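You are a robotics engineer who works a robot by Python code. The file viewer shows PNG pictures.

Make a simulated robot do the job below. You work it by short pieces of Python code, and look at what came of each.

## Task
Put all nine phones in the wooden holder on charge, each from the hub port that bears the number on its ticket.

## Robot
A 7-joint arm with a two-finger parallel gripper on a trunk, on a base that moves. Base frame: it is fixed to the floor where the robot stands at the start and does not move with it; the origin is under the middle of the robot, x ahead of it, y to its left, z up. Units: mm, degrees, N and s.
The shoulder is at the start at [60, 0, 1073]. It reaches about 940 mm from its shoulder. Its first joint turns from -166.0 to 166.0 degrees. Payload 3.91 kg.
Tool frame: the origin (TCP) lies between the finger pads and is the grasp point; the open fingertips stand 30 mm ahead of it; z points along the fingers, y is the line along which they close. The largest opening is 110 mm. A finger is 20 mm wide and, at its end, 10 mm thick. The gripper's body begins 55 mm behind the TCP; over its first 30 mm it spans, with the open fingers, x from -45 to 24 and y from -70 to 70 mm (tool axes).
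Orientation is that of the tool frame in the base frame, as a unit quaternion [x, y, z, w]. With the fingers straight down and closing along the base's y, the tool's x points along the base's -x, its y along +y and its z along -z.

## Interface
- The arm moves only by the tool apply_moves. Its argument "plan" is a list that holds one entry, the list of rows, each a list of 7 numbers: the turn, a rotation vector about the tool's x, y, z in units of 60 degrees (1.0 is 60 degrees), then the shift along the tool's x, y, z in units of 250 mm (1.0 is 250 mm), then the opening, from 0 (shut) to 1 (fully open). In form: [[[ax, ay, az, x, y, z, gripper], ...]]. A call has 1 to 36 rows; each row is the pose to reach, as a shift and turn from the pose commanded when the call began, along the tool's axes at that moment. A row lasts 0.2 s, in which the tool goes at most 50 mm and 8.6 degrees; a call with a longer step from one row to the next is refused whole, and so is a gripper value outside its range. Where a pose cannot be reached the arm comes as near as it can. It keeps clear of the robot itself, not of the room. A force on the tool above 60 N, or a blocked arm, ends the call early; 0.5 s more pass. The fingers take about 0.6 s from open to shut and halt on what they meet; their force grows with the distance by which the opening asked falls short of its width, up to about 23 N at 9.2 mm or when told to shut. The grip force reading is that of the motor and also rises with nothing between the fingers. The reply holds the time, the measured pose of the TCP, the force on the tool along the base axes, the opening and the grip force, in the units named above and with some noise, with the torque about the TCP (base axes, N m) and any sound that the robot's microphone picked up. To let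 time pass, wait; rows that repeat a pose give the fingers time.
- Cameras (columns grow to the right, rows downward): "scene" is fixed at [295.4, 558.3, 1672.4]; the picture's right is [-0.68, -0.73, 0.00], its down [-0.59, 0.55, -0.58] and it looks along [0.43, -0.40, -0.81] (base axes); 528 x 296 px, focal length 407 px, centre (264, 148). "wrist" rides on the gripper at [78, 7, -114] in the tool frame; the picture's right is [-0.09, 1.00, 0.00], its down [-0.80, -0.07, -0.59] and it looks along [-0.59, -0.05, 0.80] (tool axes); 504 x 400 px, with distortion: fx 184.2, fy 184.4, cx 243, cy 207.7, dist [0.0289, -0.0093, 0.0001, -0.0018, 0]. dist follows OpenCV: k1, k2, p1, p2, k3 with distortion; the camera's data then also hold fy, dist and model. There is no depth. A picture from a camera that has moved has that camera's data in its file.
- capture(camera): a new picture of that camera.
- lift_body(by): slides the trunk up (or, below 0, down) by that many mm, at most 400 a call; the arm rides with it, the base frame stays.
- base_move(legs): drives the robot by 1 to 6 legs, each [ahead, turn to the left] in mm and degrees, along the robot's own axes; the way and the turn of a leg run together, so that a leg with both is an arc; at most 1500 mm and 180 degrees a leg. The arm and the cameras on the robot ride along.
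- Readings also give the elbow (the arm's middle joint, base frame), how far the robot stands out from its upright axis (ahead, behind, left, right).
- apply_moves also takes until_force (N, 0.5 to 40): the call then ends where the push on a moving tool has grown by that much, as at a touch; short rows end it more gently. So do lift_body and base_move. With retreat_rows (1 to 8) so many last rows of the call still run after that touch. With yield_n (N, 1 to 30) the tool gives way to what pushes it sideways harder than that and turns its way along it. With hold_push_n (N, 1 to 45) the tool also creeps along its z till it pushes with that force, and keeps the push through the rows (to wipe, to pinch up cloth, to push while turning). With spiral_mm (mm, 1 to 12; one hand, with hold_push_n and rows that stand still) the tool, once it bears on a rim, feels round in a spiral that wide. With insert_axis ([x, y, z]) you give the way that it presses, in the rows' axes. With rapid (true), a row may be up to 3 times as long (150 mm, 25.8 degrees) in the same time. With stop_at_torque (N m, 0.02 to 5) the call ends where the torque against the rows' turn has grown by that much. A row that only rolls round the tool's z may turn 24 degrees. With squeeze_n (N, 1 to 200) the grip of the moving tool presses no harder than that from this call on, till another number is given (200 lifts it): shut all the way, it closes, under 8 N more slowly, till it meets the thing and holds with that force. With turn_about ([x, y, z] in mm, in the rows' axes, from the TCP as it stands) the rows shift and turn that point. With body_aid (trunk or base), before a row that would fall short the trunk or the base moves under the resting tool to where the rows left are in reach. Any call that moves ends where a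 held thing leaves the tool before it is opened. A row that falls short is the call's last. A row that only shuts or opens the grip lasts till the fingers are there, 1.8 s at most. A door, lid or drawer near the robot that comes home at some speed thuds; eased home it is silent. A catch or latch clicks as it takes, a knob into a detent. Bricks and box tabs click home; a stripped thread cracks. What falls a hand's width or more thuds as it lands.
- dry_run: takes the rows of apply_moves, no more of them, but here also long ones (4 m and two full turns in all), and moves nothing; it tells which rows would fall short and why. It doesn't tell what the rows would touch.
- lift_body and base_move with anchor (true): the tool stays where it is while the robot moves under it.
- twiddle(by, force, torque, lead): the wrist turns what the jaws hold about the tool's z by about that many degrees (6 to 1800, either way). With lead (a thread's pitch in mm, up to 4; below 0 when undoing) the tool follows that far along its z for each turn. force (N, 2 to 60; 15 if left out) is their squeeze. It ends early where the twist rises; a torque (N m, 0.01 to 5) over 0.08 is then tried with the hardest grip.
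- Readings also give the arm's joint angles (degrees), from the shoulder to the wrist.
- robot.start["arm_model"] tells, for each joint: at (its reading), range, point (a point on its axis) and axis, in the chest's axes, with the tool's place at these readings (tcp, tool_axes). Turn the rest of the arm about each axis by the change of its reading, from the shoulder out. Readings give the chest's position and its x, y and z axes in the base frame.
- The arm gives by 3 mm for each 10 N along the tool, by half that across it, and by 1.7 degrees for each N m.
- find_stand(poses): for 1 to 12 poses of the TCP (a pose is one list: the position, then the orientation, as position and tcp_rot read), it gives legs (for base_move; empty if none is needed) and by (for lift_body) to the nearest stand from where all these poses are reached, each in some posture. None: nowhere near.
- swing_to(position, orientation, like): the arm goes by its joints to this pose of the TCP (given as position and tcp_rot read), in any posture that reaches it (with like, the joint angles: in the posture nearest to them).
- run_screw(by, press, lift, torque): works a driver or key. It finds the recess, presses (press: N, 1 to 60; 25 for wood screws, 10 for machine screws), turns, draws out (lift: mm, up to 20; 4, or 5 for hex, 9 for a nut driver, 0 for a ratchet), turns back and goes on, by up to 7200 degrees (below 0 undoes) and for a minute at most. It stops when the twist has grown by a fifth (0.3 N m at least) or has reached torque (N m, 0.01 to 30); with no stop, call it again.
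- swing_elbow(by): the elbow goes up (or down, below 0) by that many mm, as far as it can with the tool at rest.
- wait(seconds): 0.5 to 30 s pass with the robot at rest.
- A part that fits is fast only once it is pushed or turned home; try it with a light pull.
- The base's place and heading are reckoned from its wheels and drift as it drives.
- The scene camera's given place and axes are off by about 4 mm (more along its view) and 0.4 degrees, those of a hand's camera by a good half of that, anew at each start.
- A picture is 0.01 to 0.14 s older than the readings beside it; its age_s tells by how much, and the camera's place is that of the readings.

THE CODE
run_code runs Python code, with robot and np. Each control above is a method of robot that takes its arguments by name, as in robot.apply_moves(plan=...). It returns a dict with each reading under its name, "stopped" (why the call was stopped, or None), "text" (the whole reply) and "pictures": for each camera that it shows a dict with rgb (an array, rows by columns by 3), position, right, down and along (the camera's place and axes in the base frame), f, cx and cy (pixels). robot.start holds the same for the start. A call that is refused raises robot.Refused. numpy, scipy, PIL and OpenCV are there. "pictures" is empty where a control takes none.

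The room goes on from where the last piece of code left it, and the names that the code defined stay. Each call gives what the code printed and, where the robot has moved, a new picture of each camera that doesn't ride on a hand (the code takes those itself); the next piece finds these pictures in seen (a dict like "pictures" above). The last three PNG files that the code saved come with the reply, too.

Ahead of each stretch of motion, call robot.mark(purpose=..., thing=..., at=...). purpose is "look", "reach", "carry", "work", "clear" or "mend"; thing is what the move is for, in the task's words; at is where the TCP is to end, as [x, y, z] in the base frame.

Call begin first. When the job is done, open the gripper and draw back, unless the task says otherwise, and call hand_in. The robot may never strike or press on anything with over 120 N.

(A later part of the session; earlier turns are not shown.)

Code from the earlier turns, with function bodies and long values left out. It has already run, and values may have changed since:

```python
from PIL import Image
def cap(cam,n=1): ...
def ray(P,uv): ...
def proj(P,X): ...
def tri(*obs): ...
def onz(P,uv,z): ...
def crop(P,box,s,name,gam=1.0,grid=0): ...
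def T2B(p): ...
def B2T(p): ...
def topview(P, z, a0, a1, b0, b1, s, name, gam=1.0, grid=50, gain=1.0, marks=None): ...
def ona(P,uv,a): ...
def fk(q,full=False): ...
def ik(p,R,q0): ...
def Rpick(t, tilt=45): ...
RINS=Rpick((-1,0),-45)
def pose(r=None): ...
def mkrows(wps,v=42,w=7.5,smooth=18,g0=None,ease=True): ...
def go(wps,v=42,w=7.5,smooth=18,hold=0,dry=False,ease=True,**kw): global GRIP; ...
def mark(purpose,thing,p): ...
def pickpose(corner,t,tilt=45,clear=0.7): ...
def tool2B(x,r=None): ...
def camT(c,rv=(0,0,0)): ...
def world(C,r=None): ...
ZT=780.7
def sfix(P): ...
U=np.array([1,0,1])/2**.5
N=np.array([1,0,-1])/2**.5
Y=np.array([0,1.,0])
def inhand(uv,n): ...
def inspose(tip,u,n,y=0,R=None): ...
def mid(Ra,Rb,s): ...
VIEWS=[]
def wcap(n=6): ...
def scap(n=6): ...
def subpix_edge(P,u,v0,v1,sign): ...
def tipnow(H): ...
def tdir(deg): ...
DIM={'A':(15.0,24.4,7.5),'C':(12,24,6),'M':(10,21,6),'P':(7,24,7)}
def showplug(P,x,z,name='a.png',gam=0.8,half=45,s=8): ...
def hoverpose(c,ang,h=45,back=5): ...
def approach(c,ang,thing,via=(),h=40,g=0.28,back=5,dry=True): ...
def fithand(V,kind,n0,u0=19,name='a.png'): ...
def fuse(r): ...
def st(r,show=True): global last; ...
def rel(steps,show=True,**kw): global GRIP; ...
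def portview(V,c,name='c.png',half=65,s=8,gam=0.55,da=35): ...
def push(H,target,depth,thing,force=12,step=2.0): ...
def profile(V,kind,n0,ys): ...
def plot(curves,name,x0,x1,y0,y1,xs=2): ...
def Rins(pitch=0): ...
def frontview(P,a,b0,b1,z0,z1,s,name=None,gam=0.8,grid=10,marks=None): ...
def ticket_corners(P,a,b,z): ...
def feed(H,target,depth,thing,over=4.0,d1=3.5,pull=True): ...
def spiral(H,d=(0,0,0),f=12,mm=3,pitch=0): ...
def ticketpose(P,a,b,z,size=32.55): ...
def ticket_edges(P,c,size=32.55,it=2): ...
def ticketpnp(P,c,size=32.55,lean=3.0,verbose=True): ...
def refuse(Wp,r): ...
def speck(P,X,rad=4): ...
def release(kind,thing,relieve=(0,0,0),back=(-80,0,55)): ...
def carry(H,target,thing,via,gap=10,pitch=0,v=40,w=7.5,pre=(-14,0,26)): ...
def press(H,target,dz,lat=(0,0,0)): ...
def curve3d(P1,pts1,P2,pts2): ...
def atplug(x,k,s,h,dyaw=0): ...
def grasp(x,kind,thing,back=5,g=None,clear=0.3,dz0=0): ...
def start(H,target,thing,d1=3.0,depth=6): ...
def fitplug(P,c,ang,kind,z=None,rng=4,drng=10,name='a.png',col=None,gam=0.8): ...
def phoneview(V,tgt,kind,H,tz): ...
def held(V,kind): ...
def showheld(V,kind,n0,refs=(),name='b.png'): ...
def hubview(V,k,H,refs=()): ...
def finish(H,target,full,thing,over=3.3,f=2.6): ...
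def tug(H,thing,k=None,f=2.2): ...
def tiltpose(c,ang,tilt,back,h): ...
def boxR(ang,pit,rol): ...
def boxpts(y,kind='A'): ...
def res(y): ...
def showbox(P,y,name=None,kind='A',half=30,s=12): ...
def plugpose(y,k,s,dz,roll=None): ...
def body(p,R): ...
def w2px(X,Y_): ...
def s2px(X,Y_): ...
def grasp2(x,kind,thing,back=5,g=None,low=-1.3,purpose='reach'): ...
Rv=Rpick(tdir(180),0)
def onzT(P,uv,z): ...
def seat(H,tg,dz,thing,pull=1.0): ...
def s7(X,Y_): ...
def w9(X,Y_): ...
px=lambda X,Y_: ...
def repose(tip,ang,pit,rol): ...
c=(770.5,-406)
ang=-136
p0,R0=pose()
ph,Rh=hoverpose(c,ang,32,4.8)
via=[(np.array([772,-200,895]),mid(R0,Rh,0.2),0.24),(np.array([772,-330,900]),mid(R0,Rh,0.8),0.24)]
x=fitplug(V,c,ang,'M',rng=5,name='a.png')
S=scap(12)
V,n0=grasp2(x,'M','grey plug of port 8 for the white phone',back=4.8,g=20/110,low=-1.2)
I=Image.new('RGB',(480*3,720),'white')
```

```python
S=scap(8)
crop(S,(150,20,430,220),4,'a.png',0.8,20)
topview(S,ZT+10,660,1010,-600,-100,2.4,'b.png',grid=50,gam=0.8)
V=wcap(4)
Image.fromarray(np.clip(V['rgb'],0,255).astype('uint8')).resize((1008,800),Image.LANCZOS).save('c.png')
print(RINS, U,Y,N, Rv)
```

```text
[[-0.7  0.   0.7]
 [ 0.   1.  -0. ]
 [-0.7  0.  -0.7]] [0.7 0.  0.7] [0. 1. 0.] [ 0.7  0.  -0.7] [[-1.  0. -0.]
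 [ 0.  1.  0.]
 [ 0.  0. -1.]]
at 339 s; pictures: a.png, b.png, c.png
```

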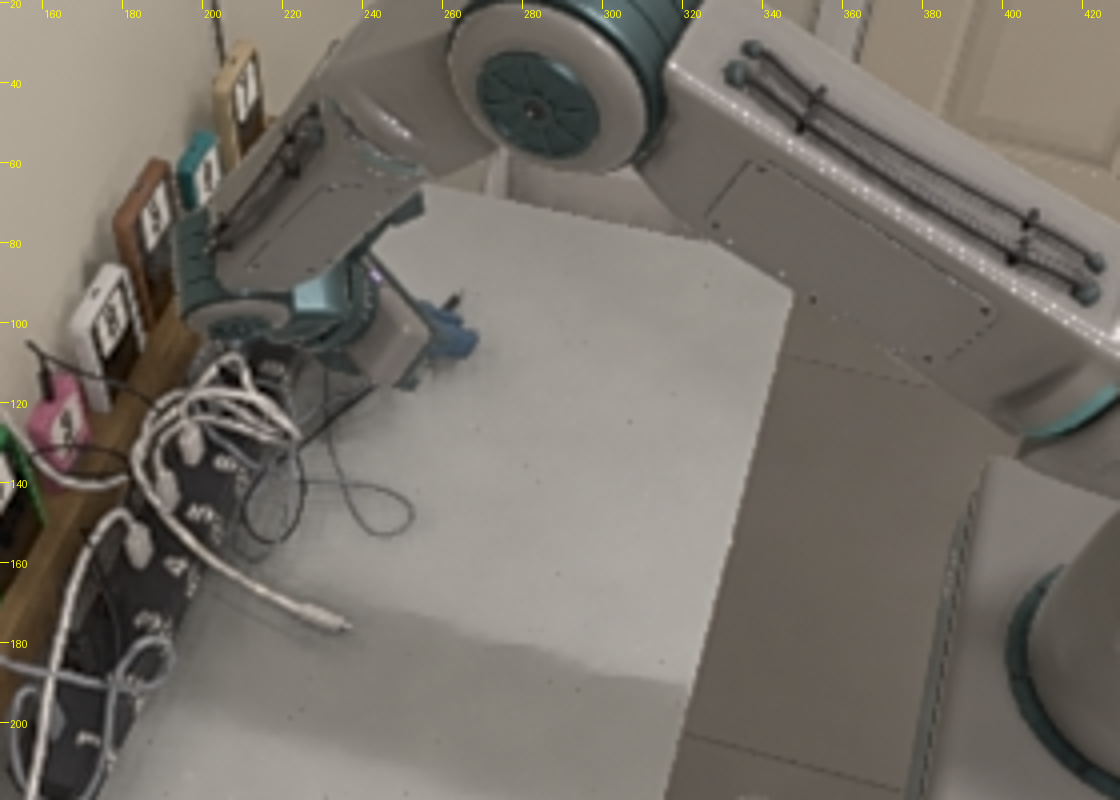

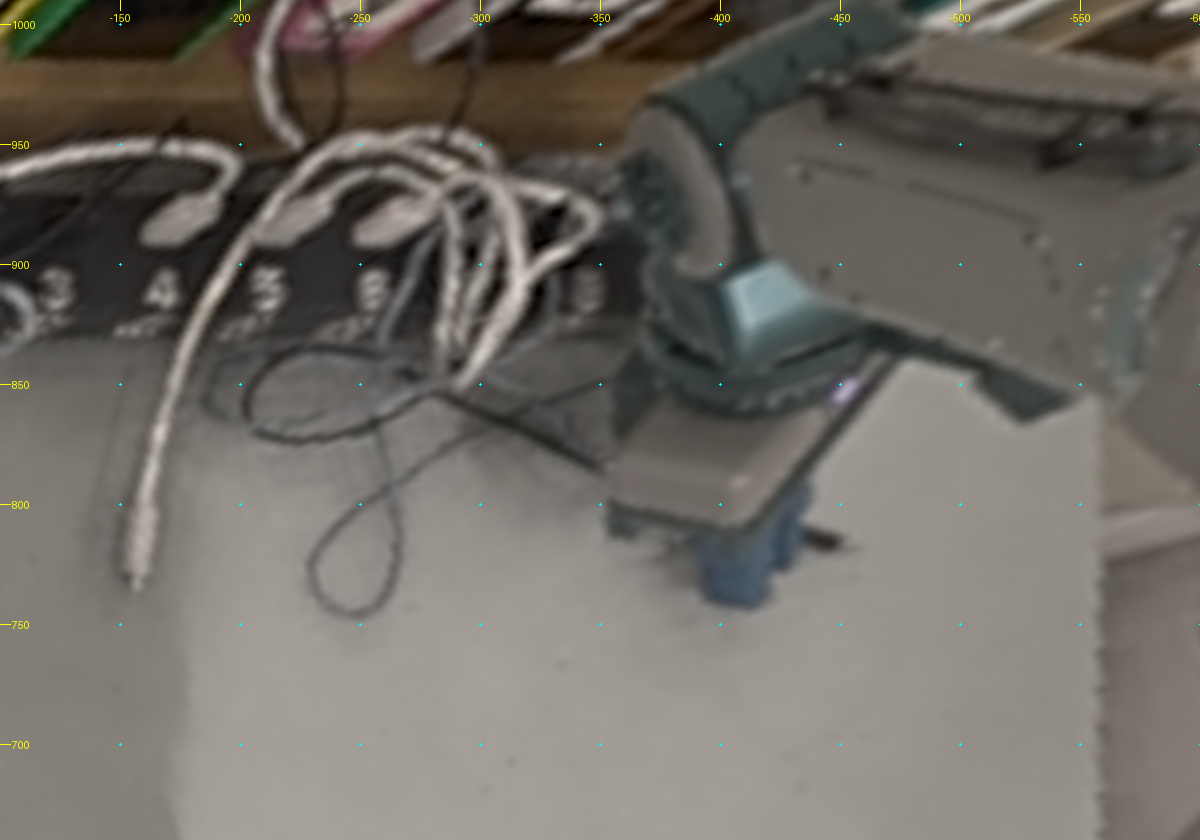

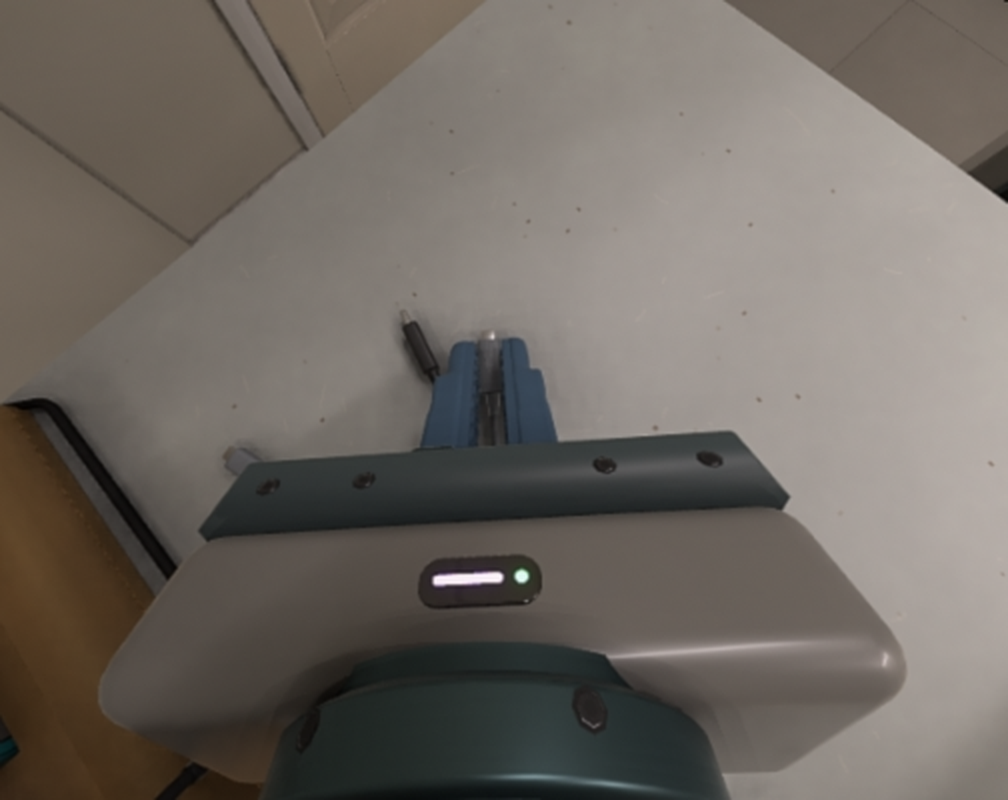

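```python
H=(35.8,0.1,-25.1); p0,R0=pose(); R1=Rins(1.5)
tg=np.array([971.0,-273,910.3]); pI,_=inspose(tg+[0,0,7],H[0],H[2],H[1],R=R1); print(pI)
via=[(p0+[-2,-3,42],0.0),((785,-385,905),0.2),((815,-355,958),0.6),((872,-305,985),1.0)]
knot=np.array([830,-285,820.])
pp=p0;ss=0
for q,s in via:
    for f in (0.5,1):
        p=pp+(np.array(q)-pp)*f; R=mid(R0,R1,ss+(s-ss)*f)
        rear=p+R@((H[0]-40)*U+H[2]*N); tip=p+R@(H[0]*U+H[2]*N); d=-(R@U)
        w=p-205*R[:,2]
        print(p.round(),'rear',rear.round(),'dir',d.round(2),'dist knot %.0f'%np.linalg.norm(rear-knot),'wrist',w.round())
    pp=np.array(q,float);ss=s
wp=[(np.array(q,float),mid(R0,R1,s),0) for q,s in via]
r=go(wp,dry=True,v=36)
```

```text
[ 946.8 -273.1  953.7]
[ 781. -395.  829.] rear [ 784. -392.  804.] dir [ 0.6  0.8 -0. ] dist knot 118 wrist [ 873. -282.  973.]
[ 780. -397.  850.] rear [ 783. -393.  825.] dir [ 0.6  0.8 -0. ] dist knot 118 wrist [ 872. -283.  994.]
[ 783. -391.  878.] rear [ 789. -386.  853.] dir [0.7 0.7 0.1] dist knot 114 wrist [ 860. -294. 1041.]
[ 785. -385.  905.] rear [ 795. -379.  882.] dir [0.7 0.7 0.3] dist knot 118 wrist [ 844. -305. 1084.]
[ 800. -370.  932.] rear [ 817. -364.  914.] dir [0.7 0.5 0.6] dist knot 123 wrist [ 813. -321. 1130.]
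[ 815. -355.  958.] rear [ 837. -349.  947.] dir [0.5 0.3 0.8] dist knot 142 wrist [ 775. -331. 1158.]
[ 844. -330.  972.] rear [ 868. -327.  968.] dir [0.3 0.2 0.9] dist knot 158 wrist [ 750. -324. 1154.]
[ 872. -305.  985.] rear [ 897. -305.  989.] dir [0. 0. 1.] dist knot 183 wrist [ 731. -305. 1134.]
16 every row is in reach
at 339 s; pictures: scene
```

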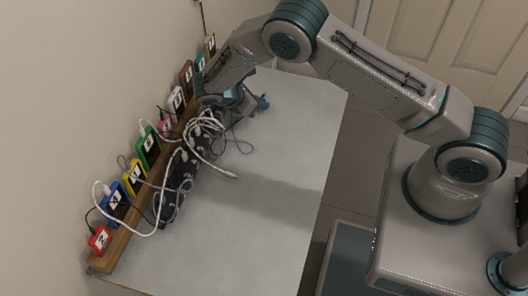

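```python
mark('carry','small plug of the lead from port 8',via[-1][0])
r=go(wp,v=36,hold=1)
V=wcap(6); S=scap(6)
crop(S,(130,30,330,200),5,'a.png',0.8,20)
Image.fromarray(np.clip(V['rgb'],0,255).astype('uint8')).resize((1008,800),Image.LANCZOS).save('b.png')
fithand(V,'M',H[2],name='c.png')
```

```text
t 342.7 P [ 871.6 -306.1  984.9] F [-0.1  0.4 -0.3] mF None w 9.9 q [ 41  30  31 117   7  -5 -28]
at 343 s; pictures: scene, a.png, b.png, c.png
```

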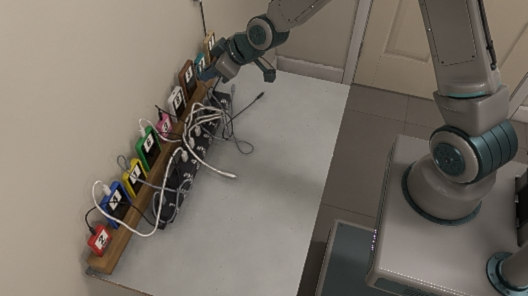

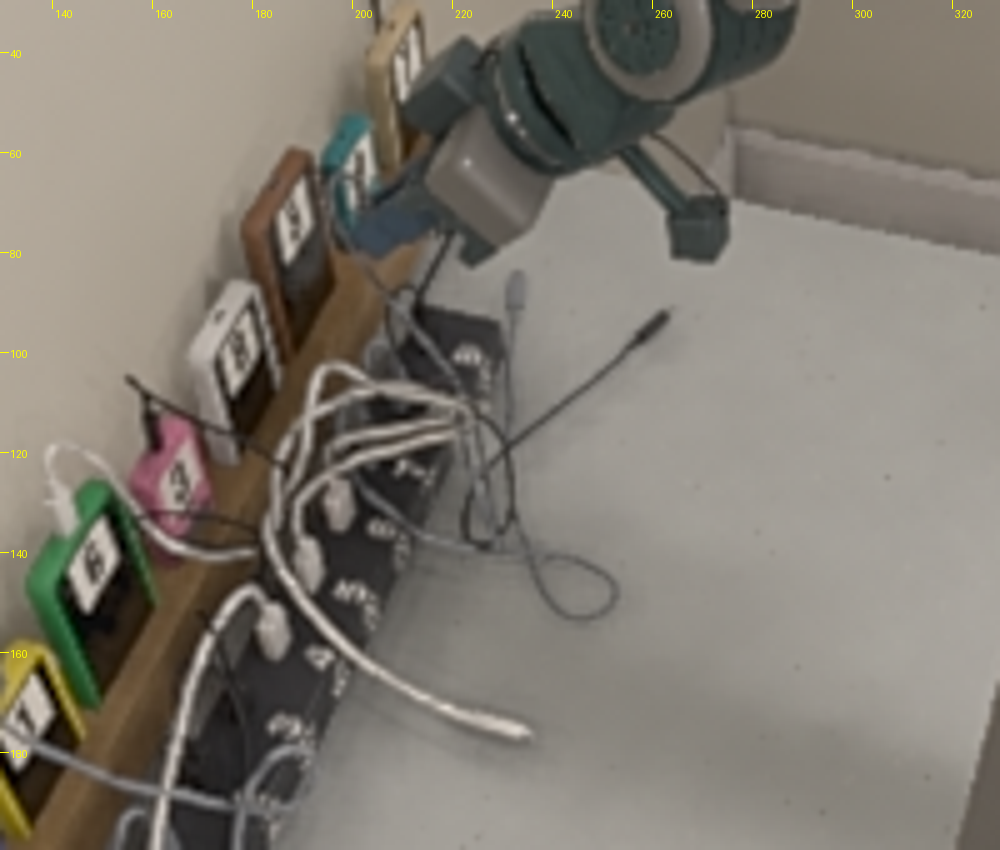

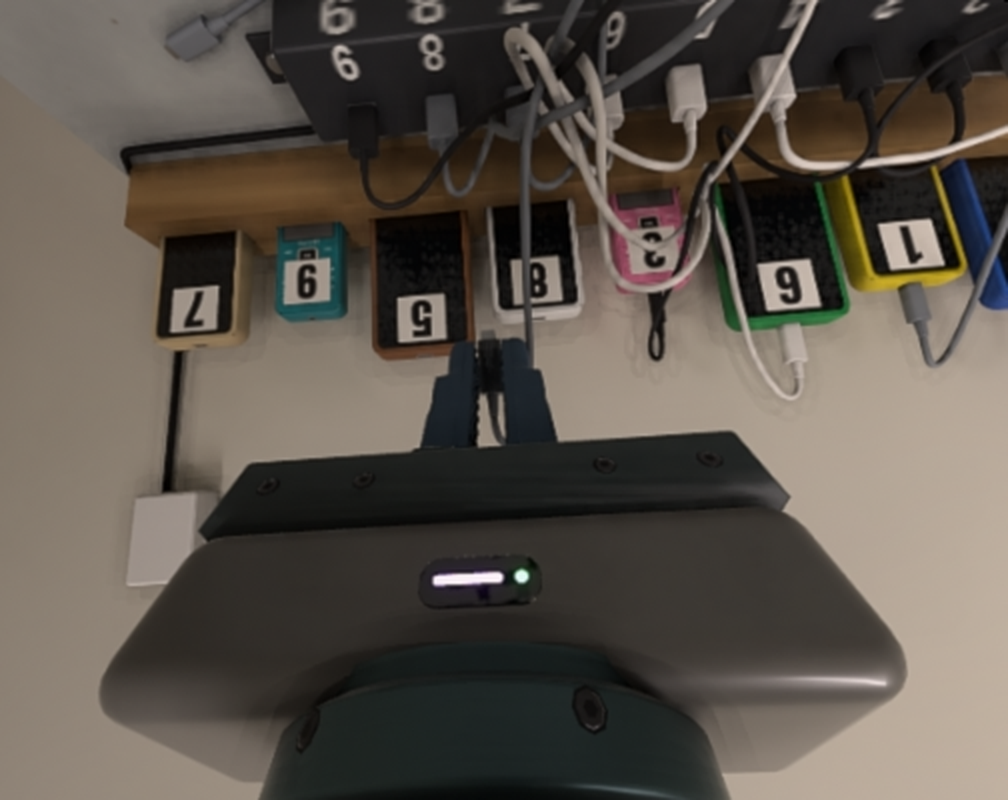

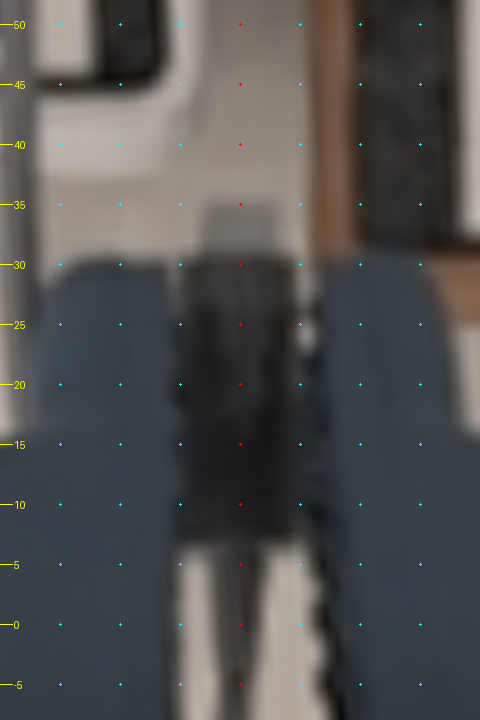

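```python
H=(35.6,0.1,-25.1)
V=carry(H,tg,'small plug to white phone 8',[],gap=7,pitch=1.5,pre=(-14,0,20),v=32)
print(phoneview(V,tg,'M',H,885))
S=scap(4); crop(S,(130,30,330,200),5,'a.png',0.8,20)
```

```text
5 every row is in reach
t 344.5 P [ 945.3 -274.2  952.6] F [-0.3  0.5  0.2] mF None w 9.9 q [ 23  38  18 104  12  -4 -26]
tip [ 969.5 -273.9  916.4]
ticket [ 967.8 -273.4  884.6   -0.2    0.    -0.2] n 71 rms 0.09
[ 967.8 -273.4  884.6   -0.2    0.    -0.2]
at 345 s; pictures: scene, b.png, a.png
```

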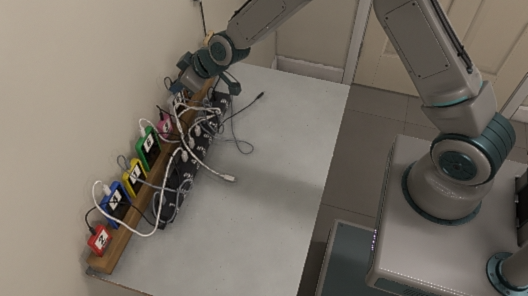

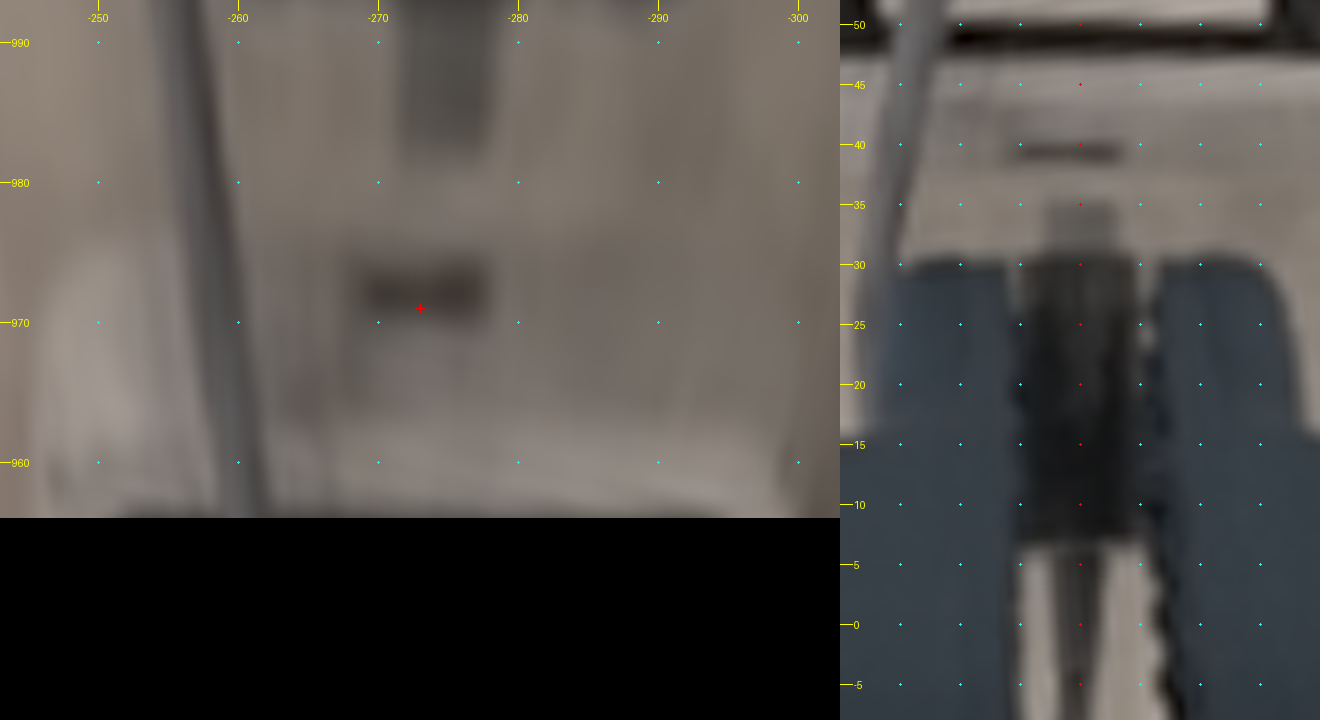

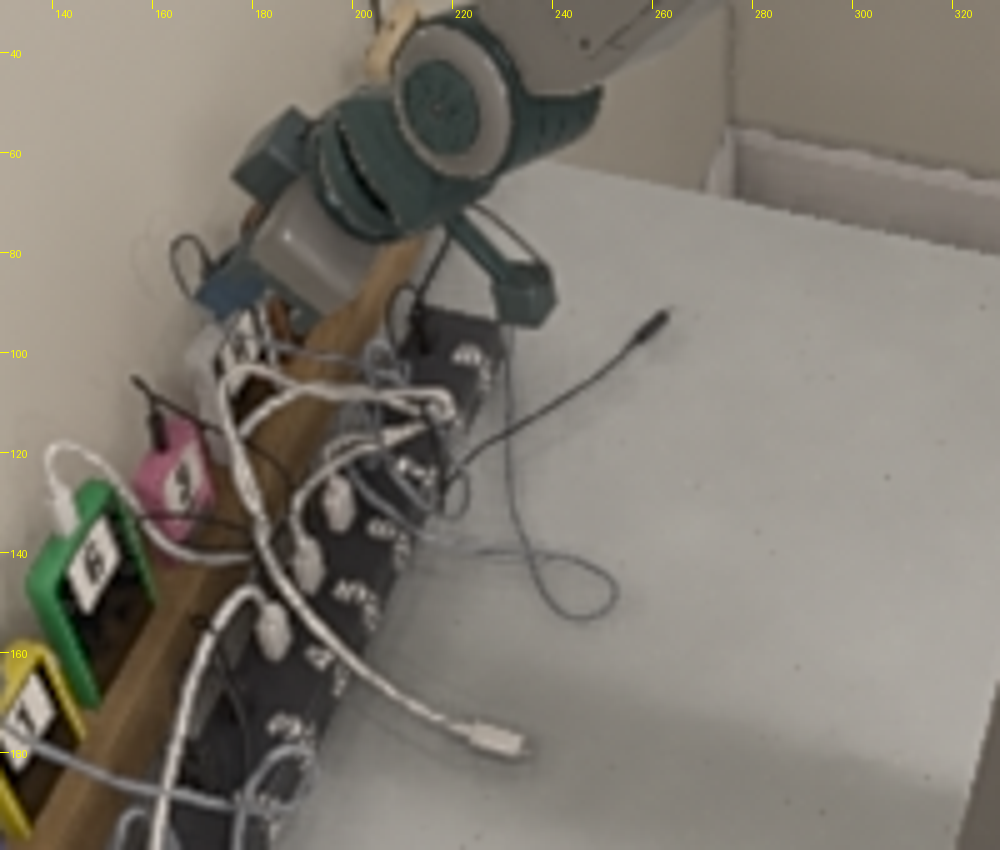

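```python
tg=np.array([970.7,-273.3,910.3]); mark('work','small plug into white phone 8',pose()[0]+[1,0.6,-12])
d=tg+[0,0,3]-tipnow(H); rel([(d,0),(d,0)]); print(tipnow(H))
dep=start(H,tg,'small plug into white phone 8')
V=wcap(6); crop(V,(205,135,285,205),10,'a.png',0.7,5)
```

```text
t 345.3 P [ 946.6 -273.3  950.2] F [-1.2 -0.6  0.5] mF None w 9.9 q [ 23  39  17 104  12  -4 -26]
[ 970.7 -273.2  913.9]
t 346.4 P [ 947.4 -273.   946. ] F [-0.1  0.9  5.7] mF [ 0.1 -0.   5. ] w 9.9 q [ 23  40  18 104  12  -6 -26]
start: tip [ 971.8 -272.8  909.9] depth 0.4
at 346 s; pictures: scene, a.png
```

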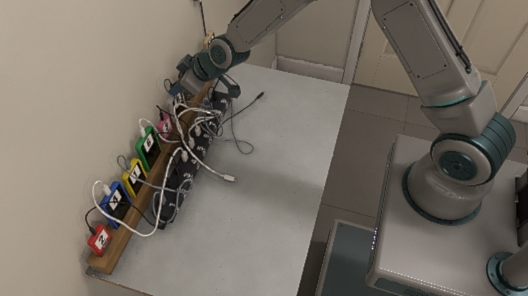

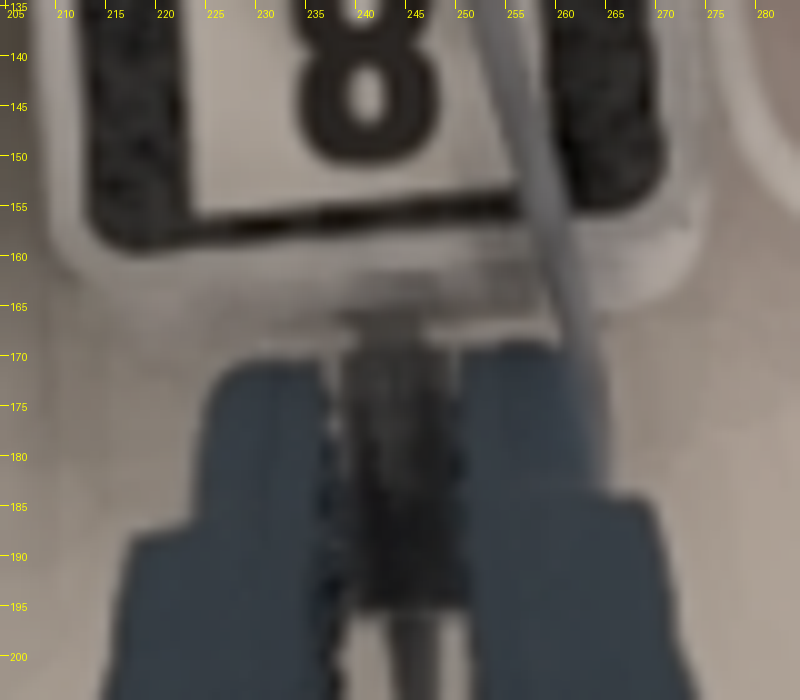

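```python
I=Image.new('RGB',(1500,800))
idx=[43,44,45,46,len(VIEWS)-2,len(VIEWS)-1]
for j,i in enumerate(idx):
    W=VIEWS[i]; I.paste(crop(W,(220,150,270,190),10,None,0.6,5),((j%3)*500,(j//3)*400))
    print(i, B2T(W['position']).round(1))
I.save('a.png')
print(ticketpnp(V,[968,tg[1],885],lean=0.5))
```

```text
43 [811.9 -31.  985.7]
44 [810.5 -30.2 977.1]
45 [809.6 -30.1 970.7]
46 [811.2 -30.9 974.2]
140 [ 809.9 -268.2  984. ]
141 [ 811.7 -266.7  976.4]
ticket [ 968.1 -273.6  884.6   -0.2   -0.2   -0.4] n 72 rms 0.06
[ 968.1 -273.6  884.6   -0.2   -0.2   -0.4]
at 346 s; pictures: a.png
```

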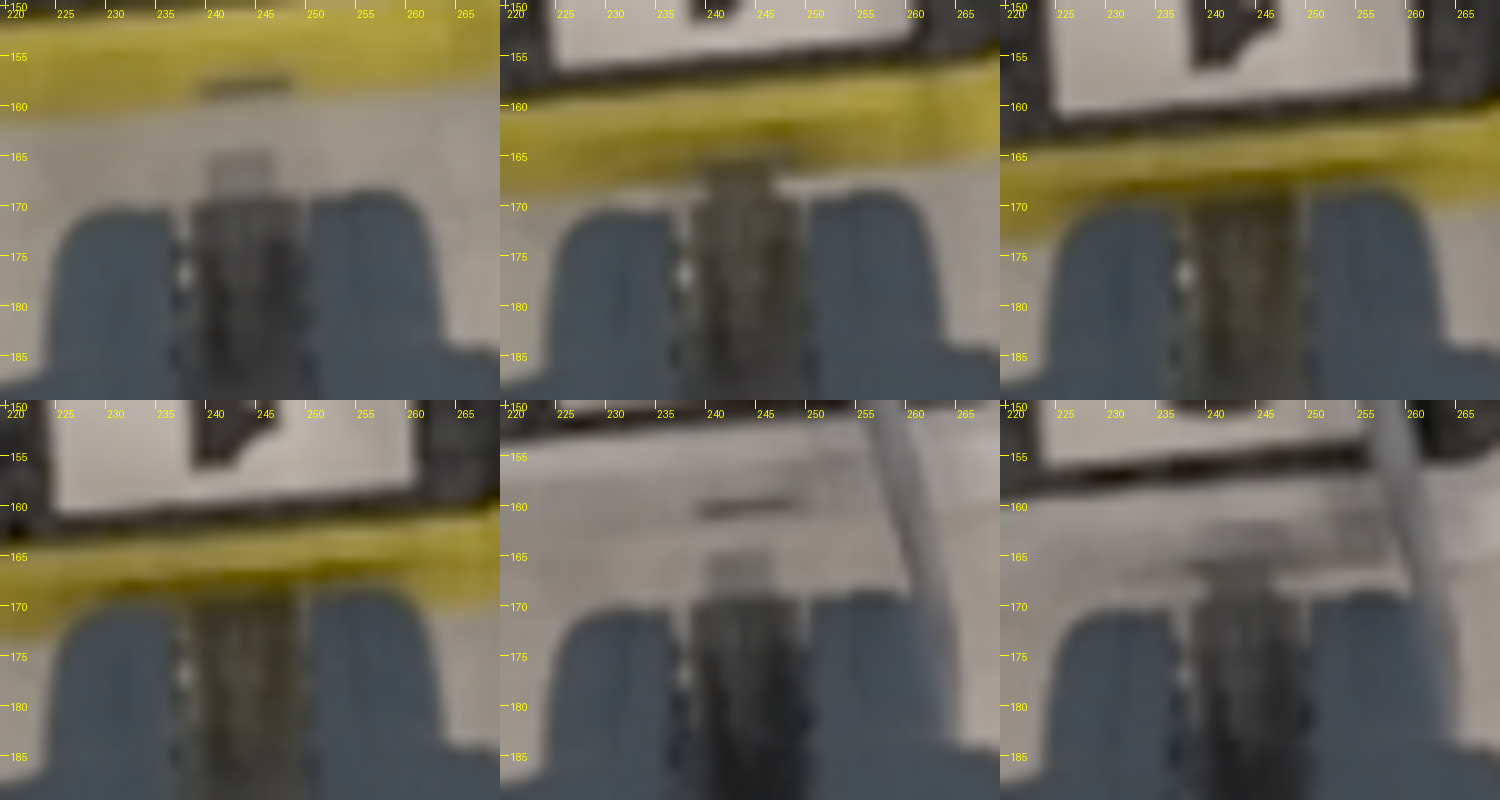

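```python
H=(35.9,0.1,-25.1)
F=seat(H,tg,7.2,'small plug in white phone 8'); print(F, last['text'][-300:])
```

```text
t 347.5 P [ 946.3 -273.6  941.1] F [0.2 0.1 9.5] mF [ 0.  -0.1  9.6] w 9.9 q [ 24  40  18 105  11  -7 -27]
    ['heard: snap']
pressed: tip [ 971.  -273.5  904.9] depth 5.4
t 348.4 P [ 946.1 -272.8  941.5] F [0.5 0.2 2.2] mF [-0.1 -0.8  2.4] w 9.9 q [ 23  40  18 104  12  -6 -26]
rose 0.1
[-0.1 -0.8  2.4] a turn about the tool's z of: [320.0, -300.0]
trunk travel left (down, up): [-518.0, 92.0]
robot x, y, heading: [299.8, -39.9, 27.4]
stands out: [730.0, 250.0, 258.0, 258.0]
chest position: [301.1, -38.9, 1071.9]
chest axes: [[0.8853, 0.4651, 0.0001], [-0.4651, 0.8853, 0.0], [-0.0001, -0.0001, 1.0]]
at 348 s; pictures: scene, a.png
```

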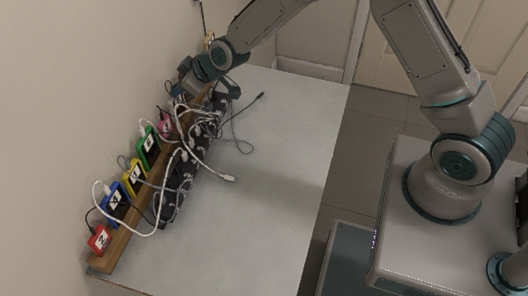

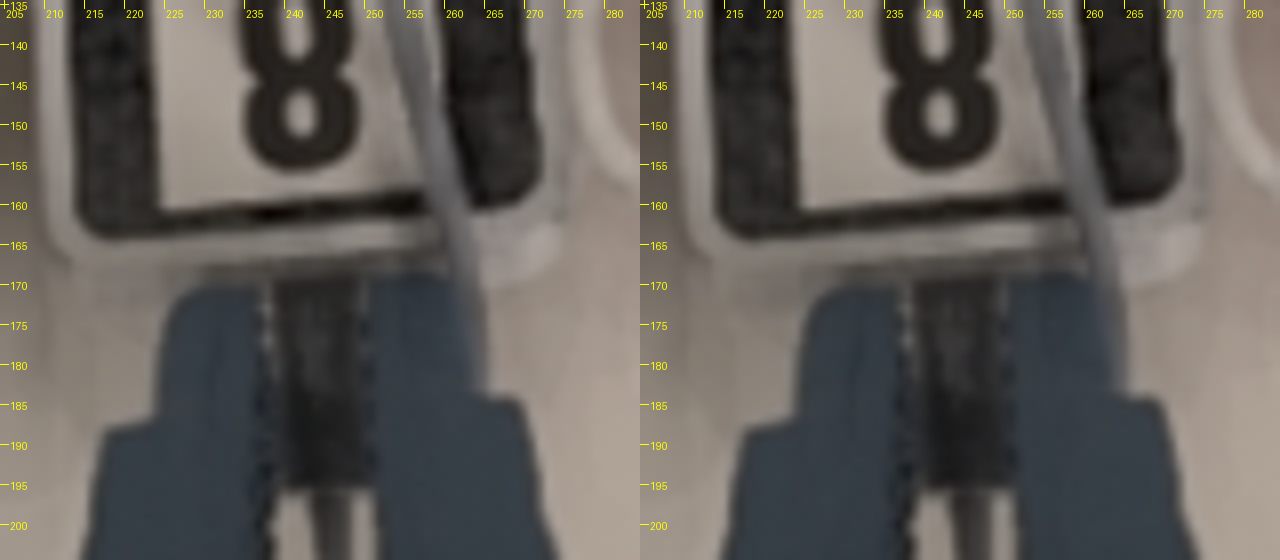

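```python
d=np.array([0.15,0.15,1.6]); r=rel([(d,0),(d,0),(d,0)]); print(tipnow(H))
V=wcap(6); crop(V,(205,135,285,205),8,'a.png',0.7,5)
S=scap(8); topview(S,ZT+5,680,980,-520,-100,2.8,'b.png',grid=50,gam=0.8)
```

```text
t 349.3 P [ 947.  -272.8  941.2] F [-0.3 -0.2 -1.8] mF [-0.5 -0.5 -1.1] w 9.9 q [ 23  40  17 104  12  -5 -26]
[ 971.  -272.5  904.6]
at 349 s; pictures: scene, a.png, b.png
```

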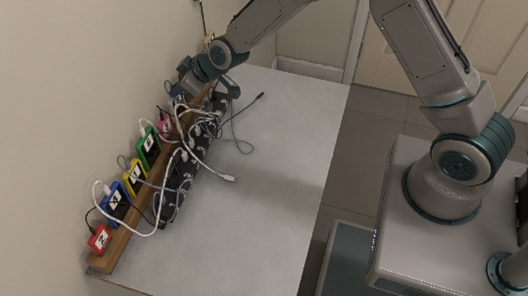

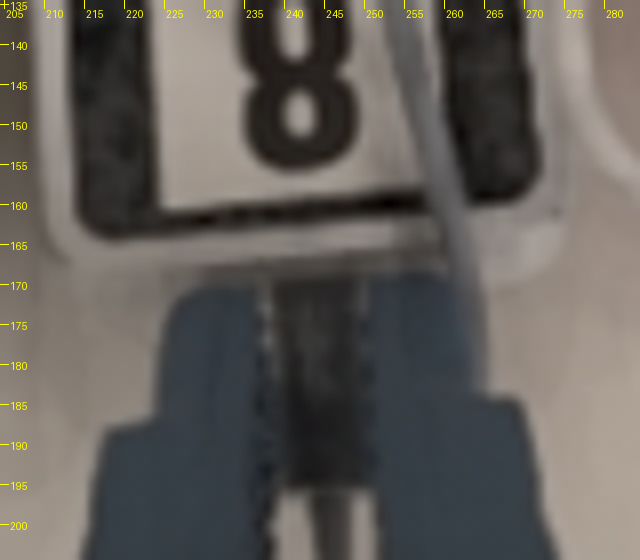

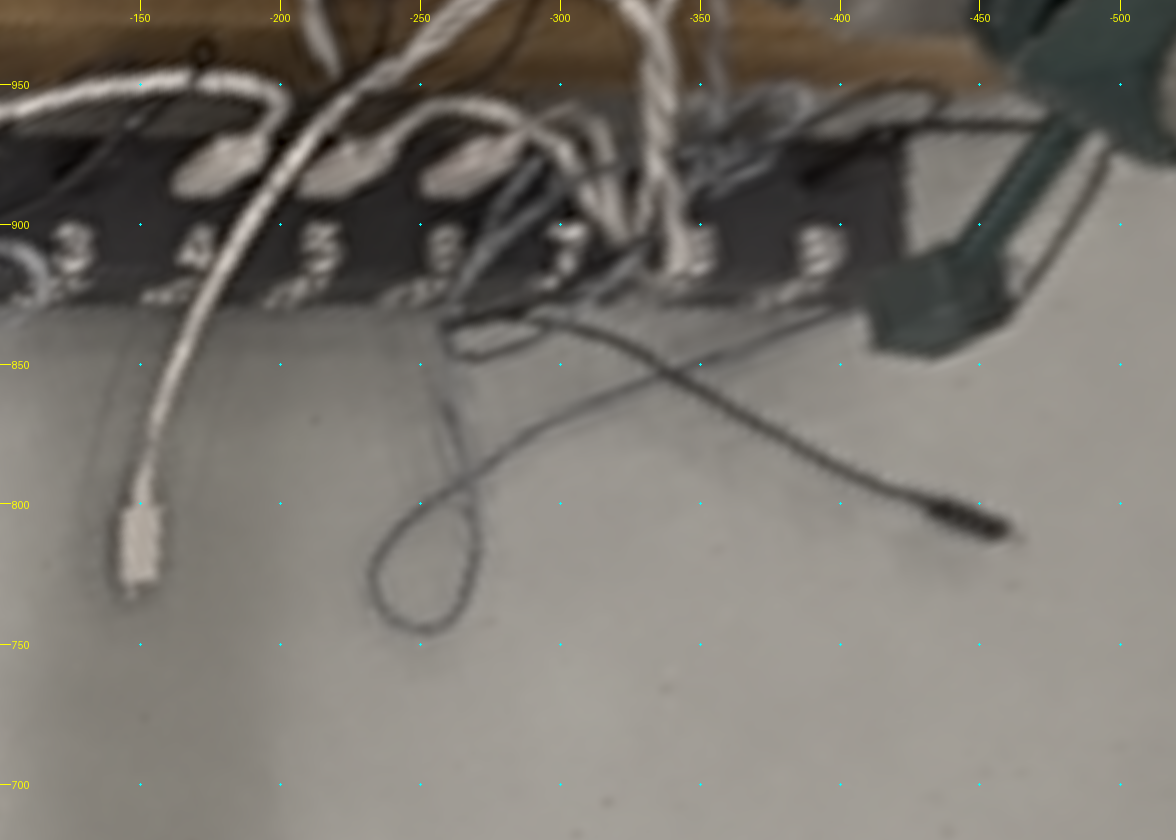

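```python
release('M','small plug in white phone 8',relieve=(0,0,-0.4),back=(-100,5,55))
p0,R0=pose(); g=0.24
go([(p0+[-32,0,24],R0,g),(p0+[-100,5,55],mid(R0,Rv,0.35),g)],v=36)
S=scap(10); V=wcap(6)
crop(S,(130,60,290,200),7,'a.png',0.8,10)
topview(S,ZT+5,680,980,-520,-100,2.8,'b.png',grid=50,gam=0.8)
Image.fromarray(np.clip(V['rgb'],0,255).astype('uint8')).resize((1260,1000),Image.LANCZOS).save('c.png')
```

```text
t 351.5 P [ 846.9 -267.   998.5] F [ 0.2  0.1 -0.1] mF None w 26.0 q [ 15  23   6 114  11  16 -21]
at 351 s; pictures: scene, a.png, b.png, c.png
```

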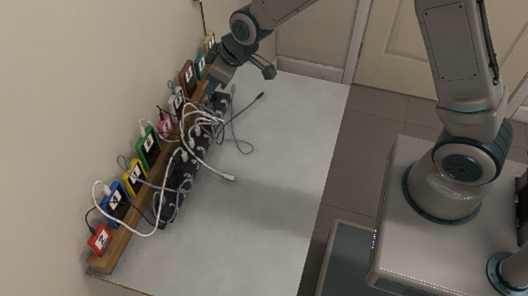

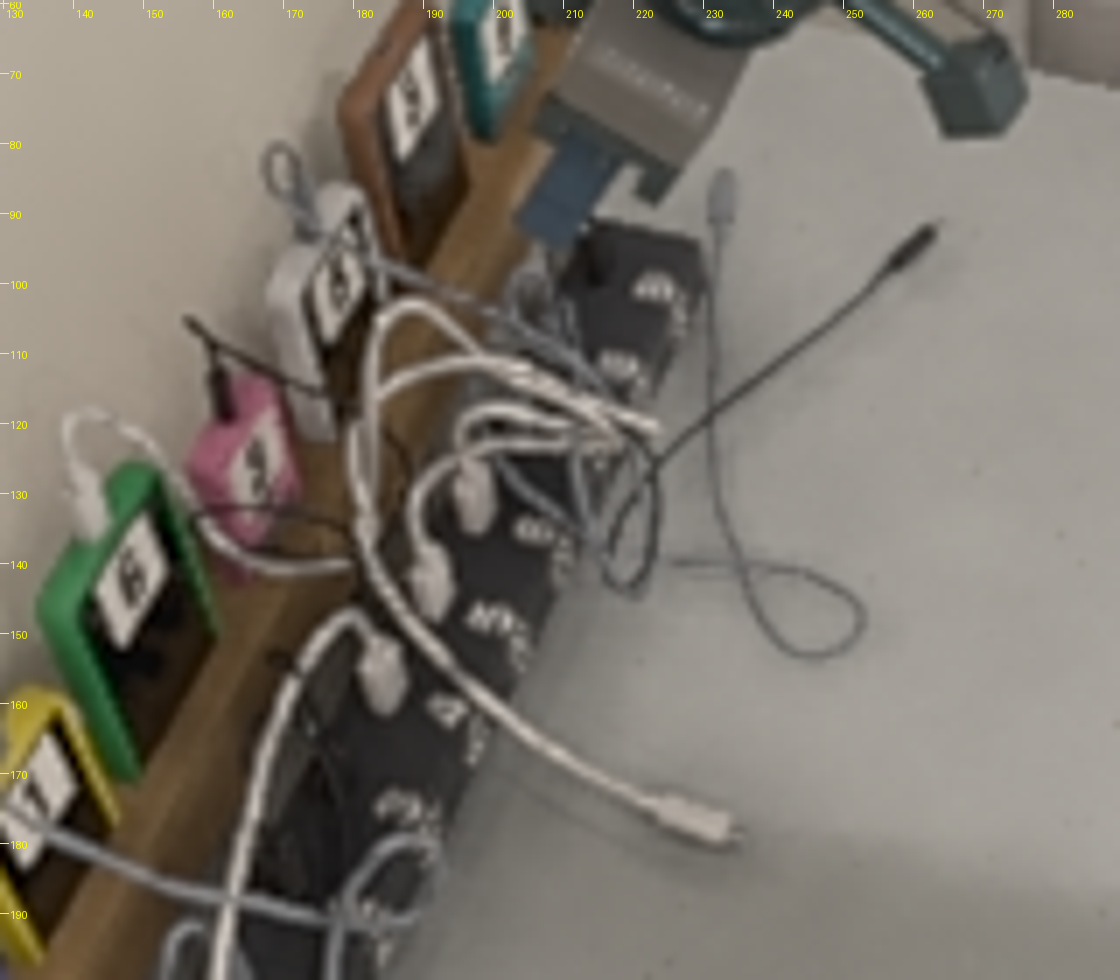

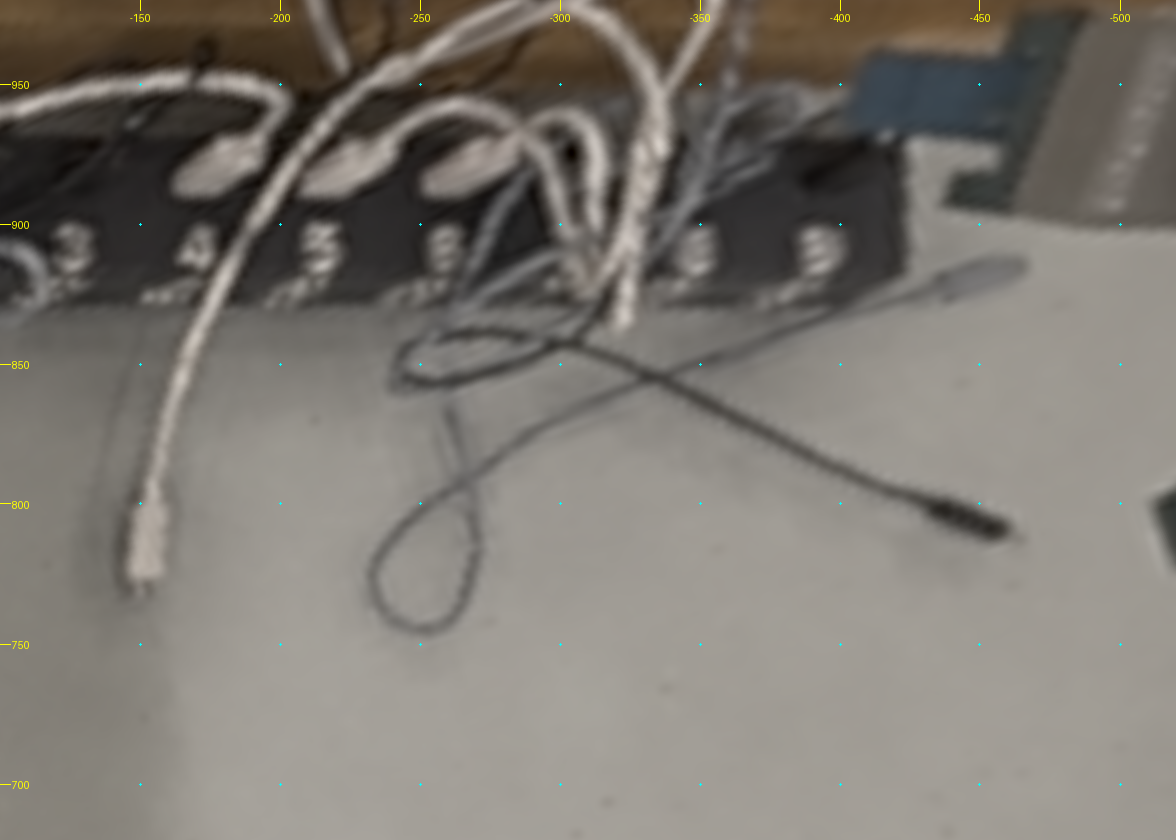

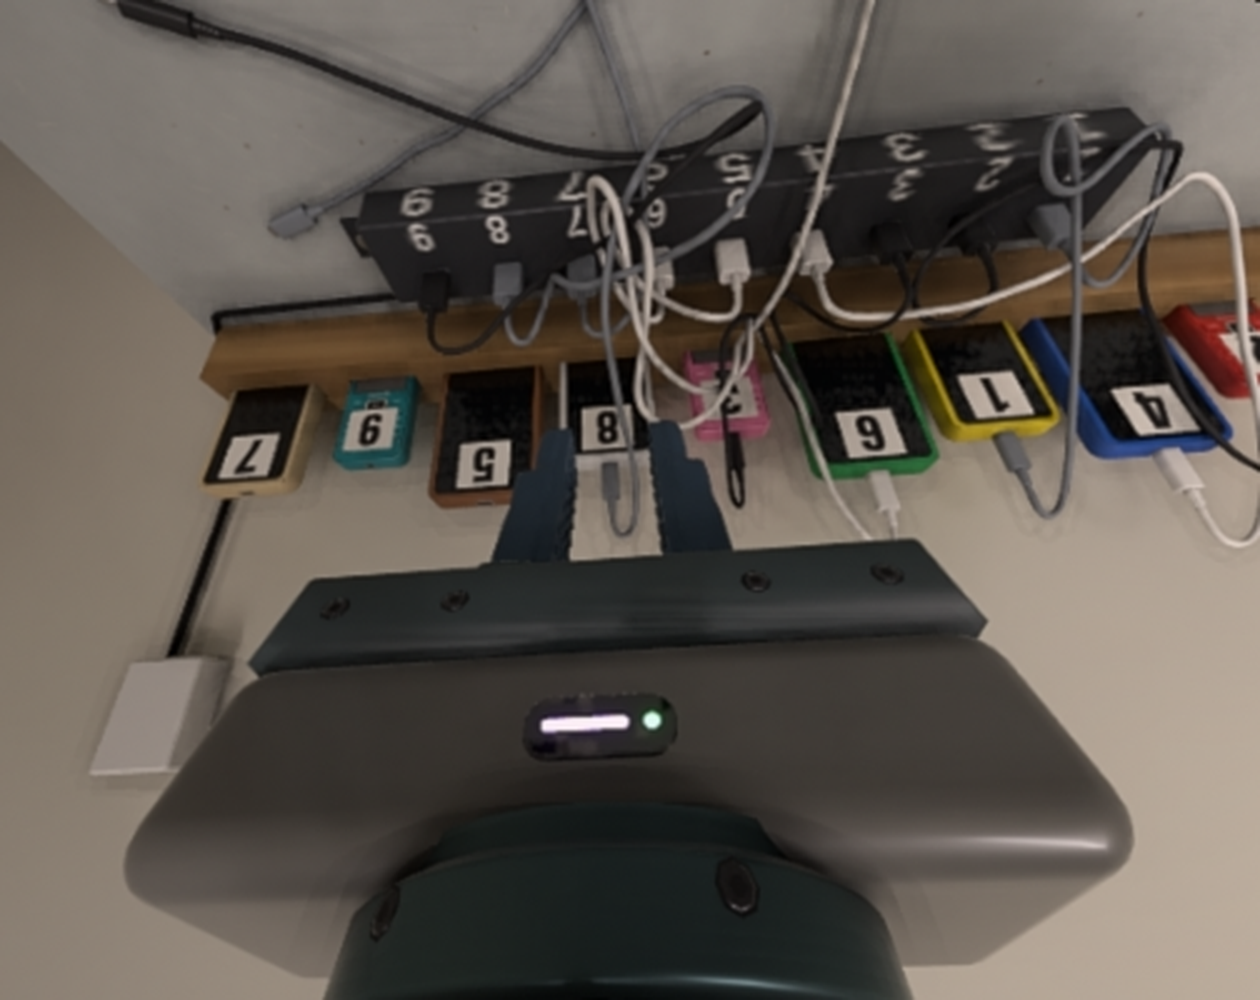

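```python
print(DIM)
S=scap(40)
print('scene cam',B2T(S['position']))
crop(S,(214,166,242,188),40,'a.png',1.0,2)
print(onzT(S,(228.5,176.3),ZT+5))
# pin
uvS=(259.8,95); 
crop(V,(30,0,110,40),14,'b.png',0.8,5)
```

```text
{'A': (15.0, 24.4, 7.5), 'C': (12, 25, 6.5), 'M': (9.5, 24.5, 6.5), 'P': (7.5, 24.4, 7.5)}
scene cam [ 541.1  343.6 1672.4]
[ 787.1 -153.   785.7]
at 351 s; pictures: a.png, b.png
```

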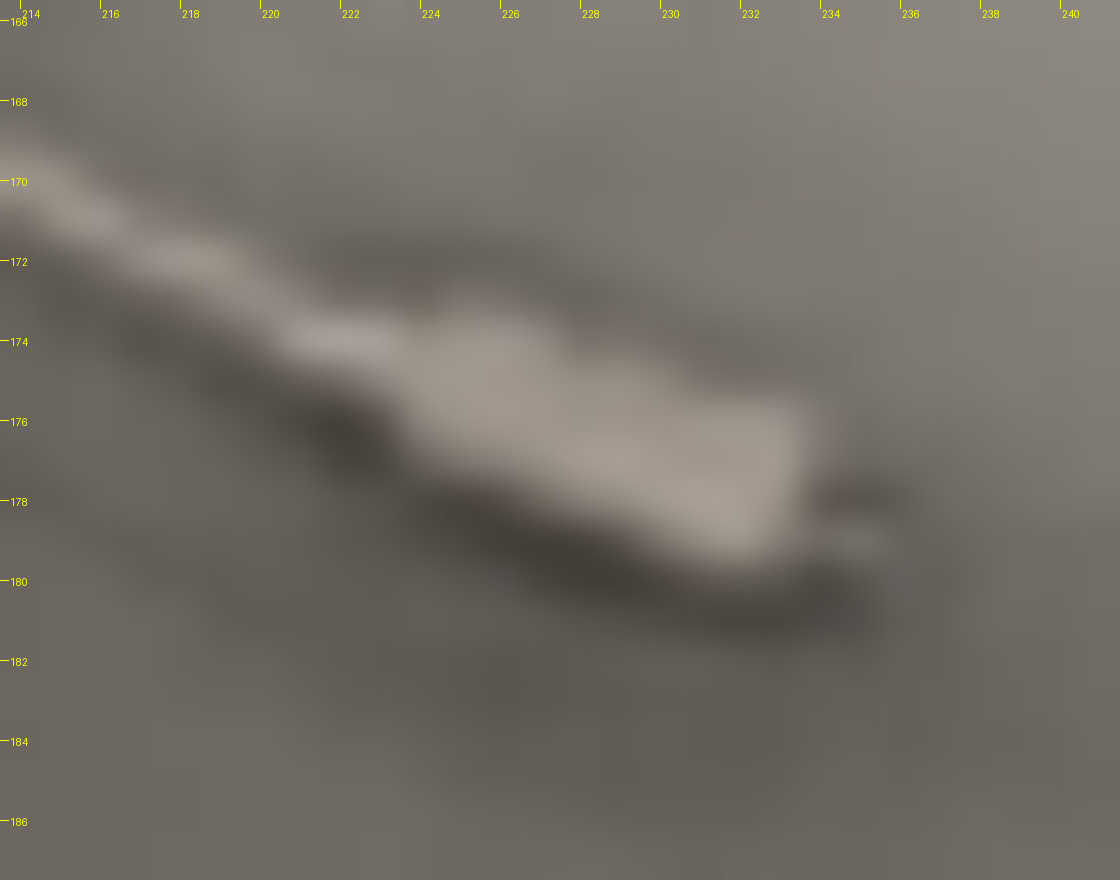

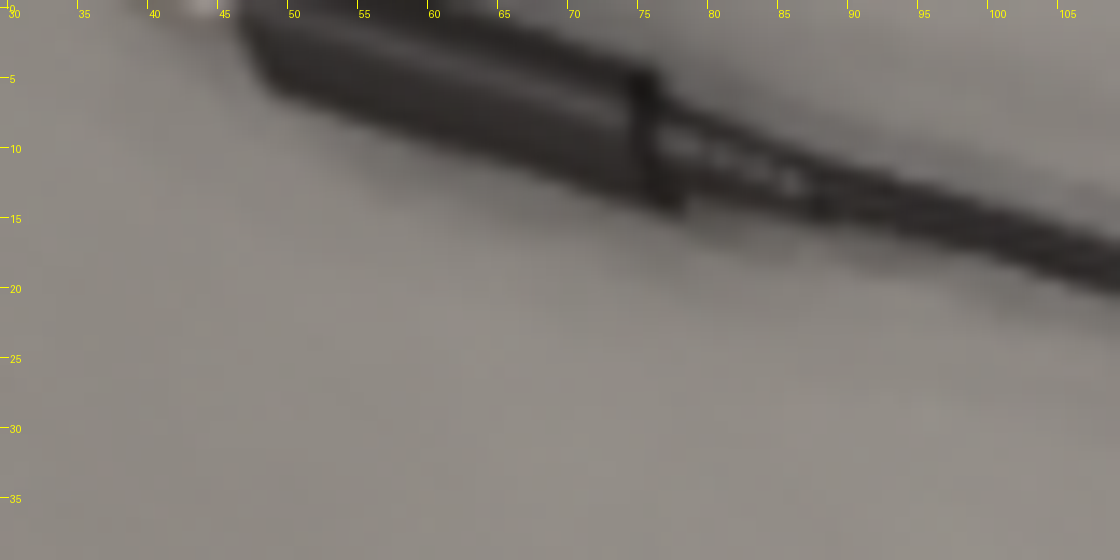

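```python
p=np.array([790,-255,950.]); mark('reach','next loose phone plug',p)
go([(p,Rv,0.26)],v=36)
V=wcap(12); S=scap(10)
Image.fromarray(np.clip(V['rgb'],0,255).astype('uint8')).resize((1260,1000),Image.LANCZOS).save('c.png')
uv=proj(V,T2B(np.array([[787,-153,786.]])))[0].astype(int); print(uv,B2T(V['position']))
crop(V,(uv[0]-25,uv[1]-25,uv[0]+25,uv[1]+25),18,'a.png',0.9,5)
```

```text
t 353.3 P [ 788.6 -255.2  948.9] F [ 0.1 -0.   0.2] mF None w 28.5 q [  5  30  -4 107   2  44 -11]
[315 128] [ 712.4 -248.8 1065.2]
at 353 s; pictures: scene, c.png, a.png
```

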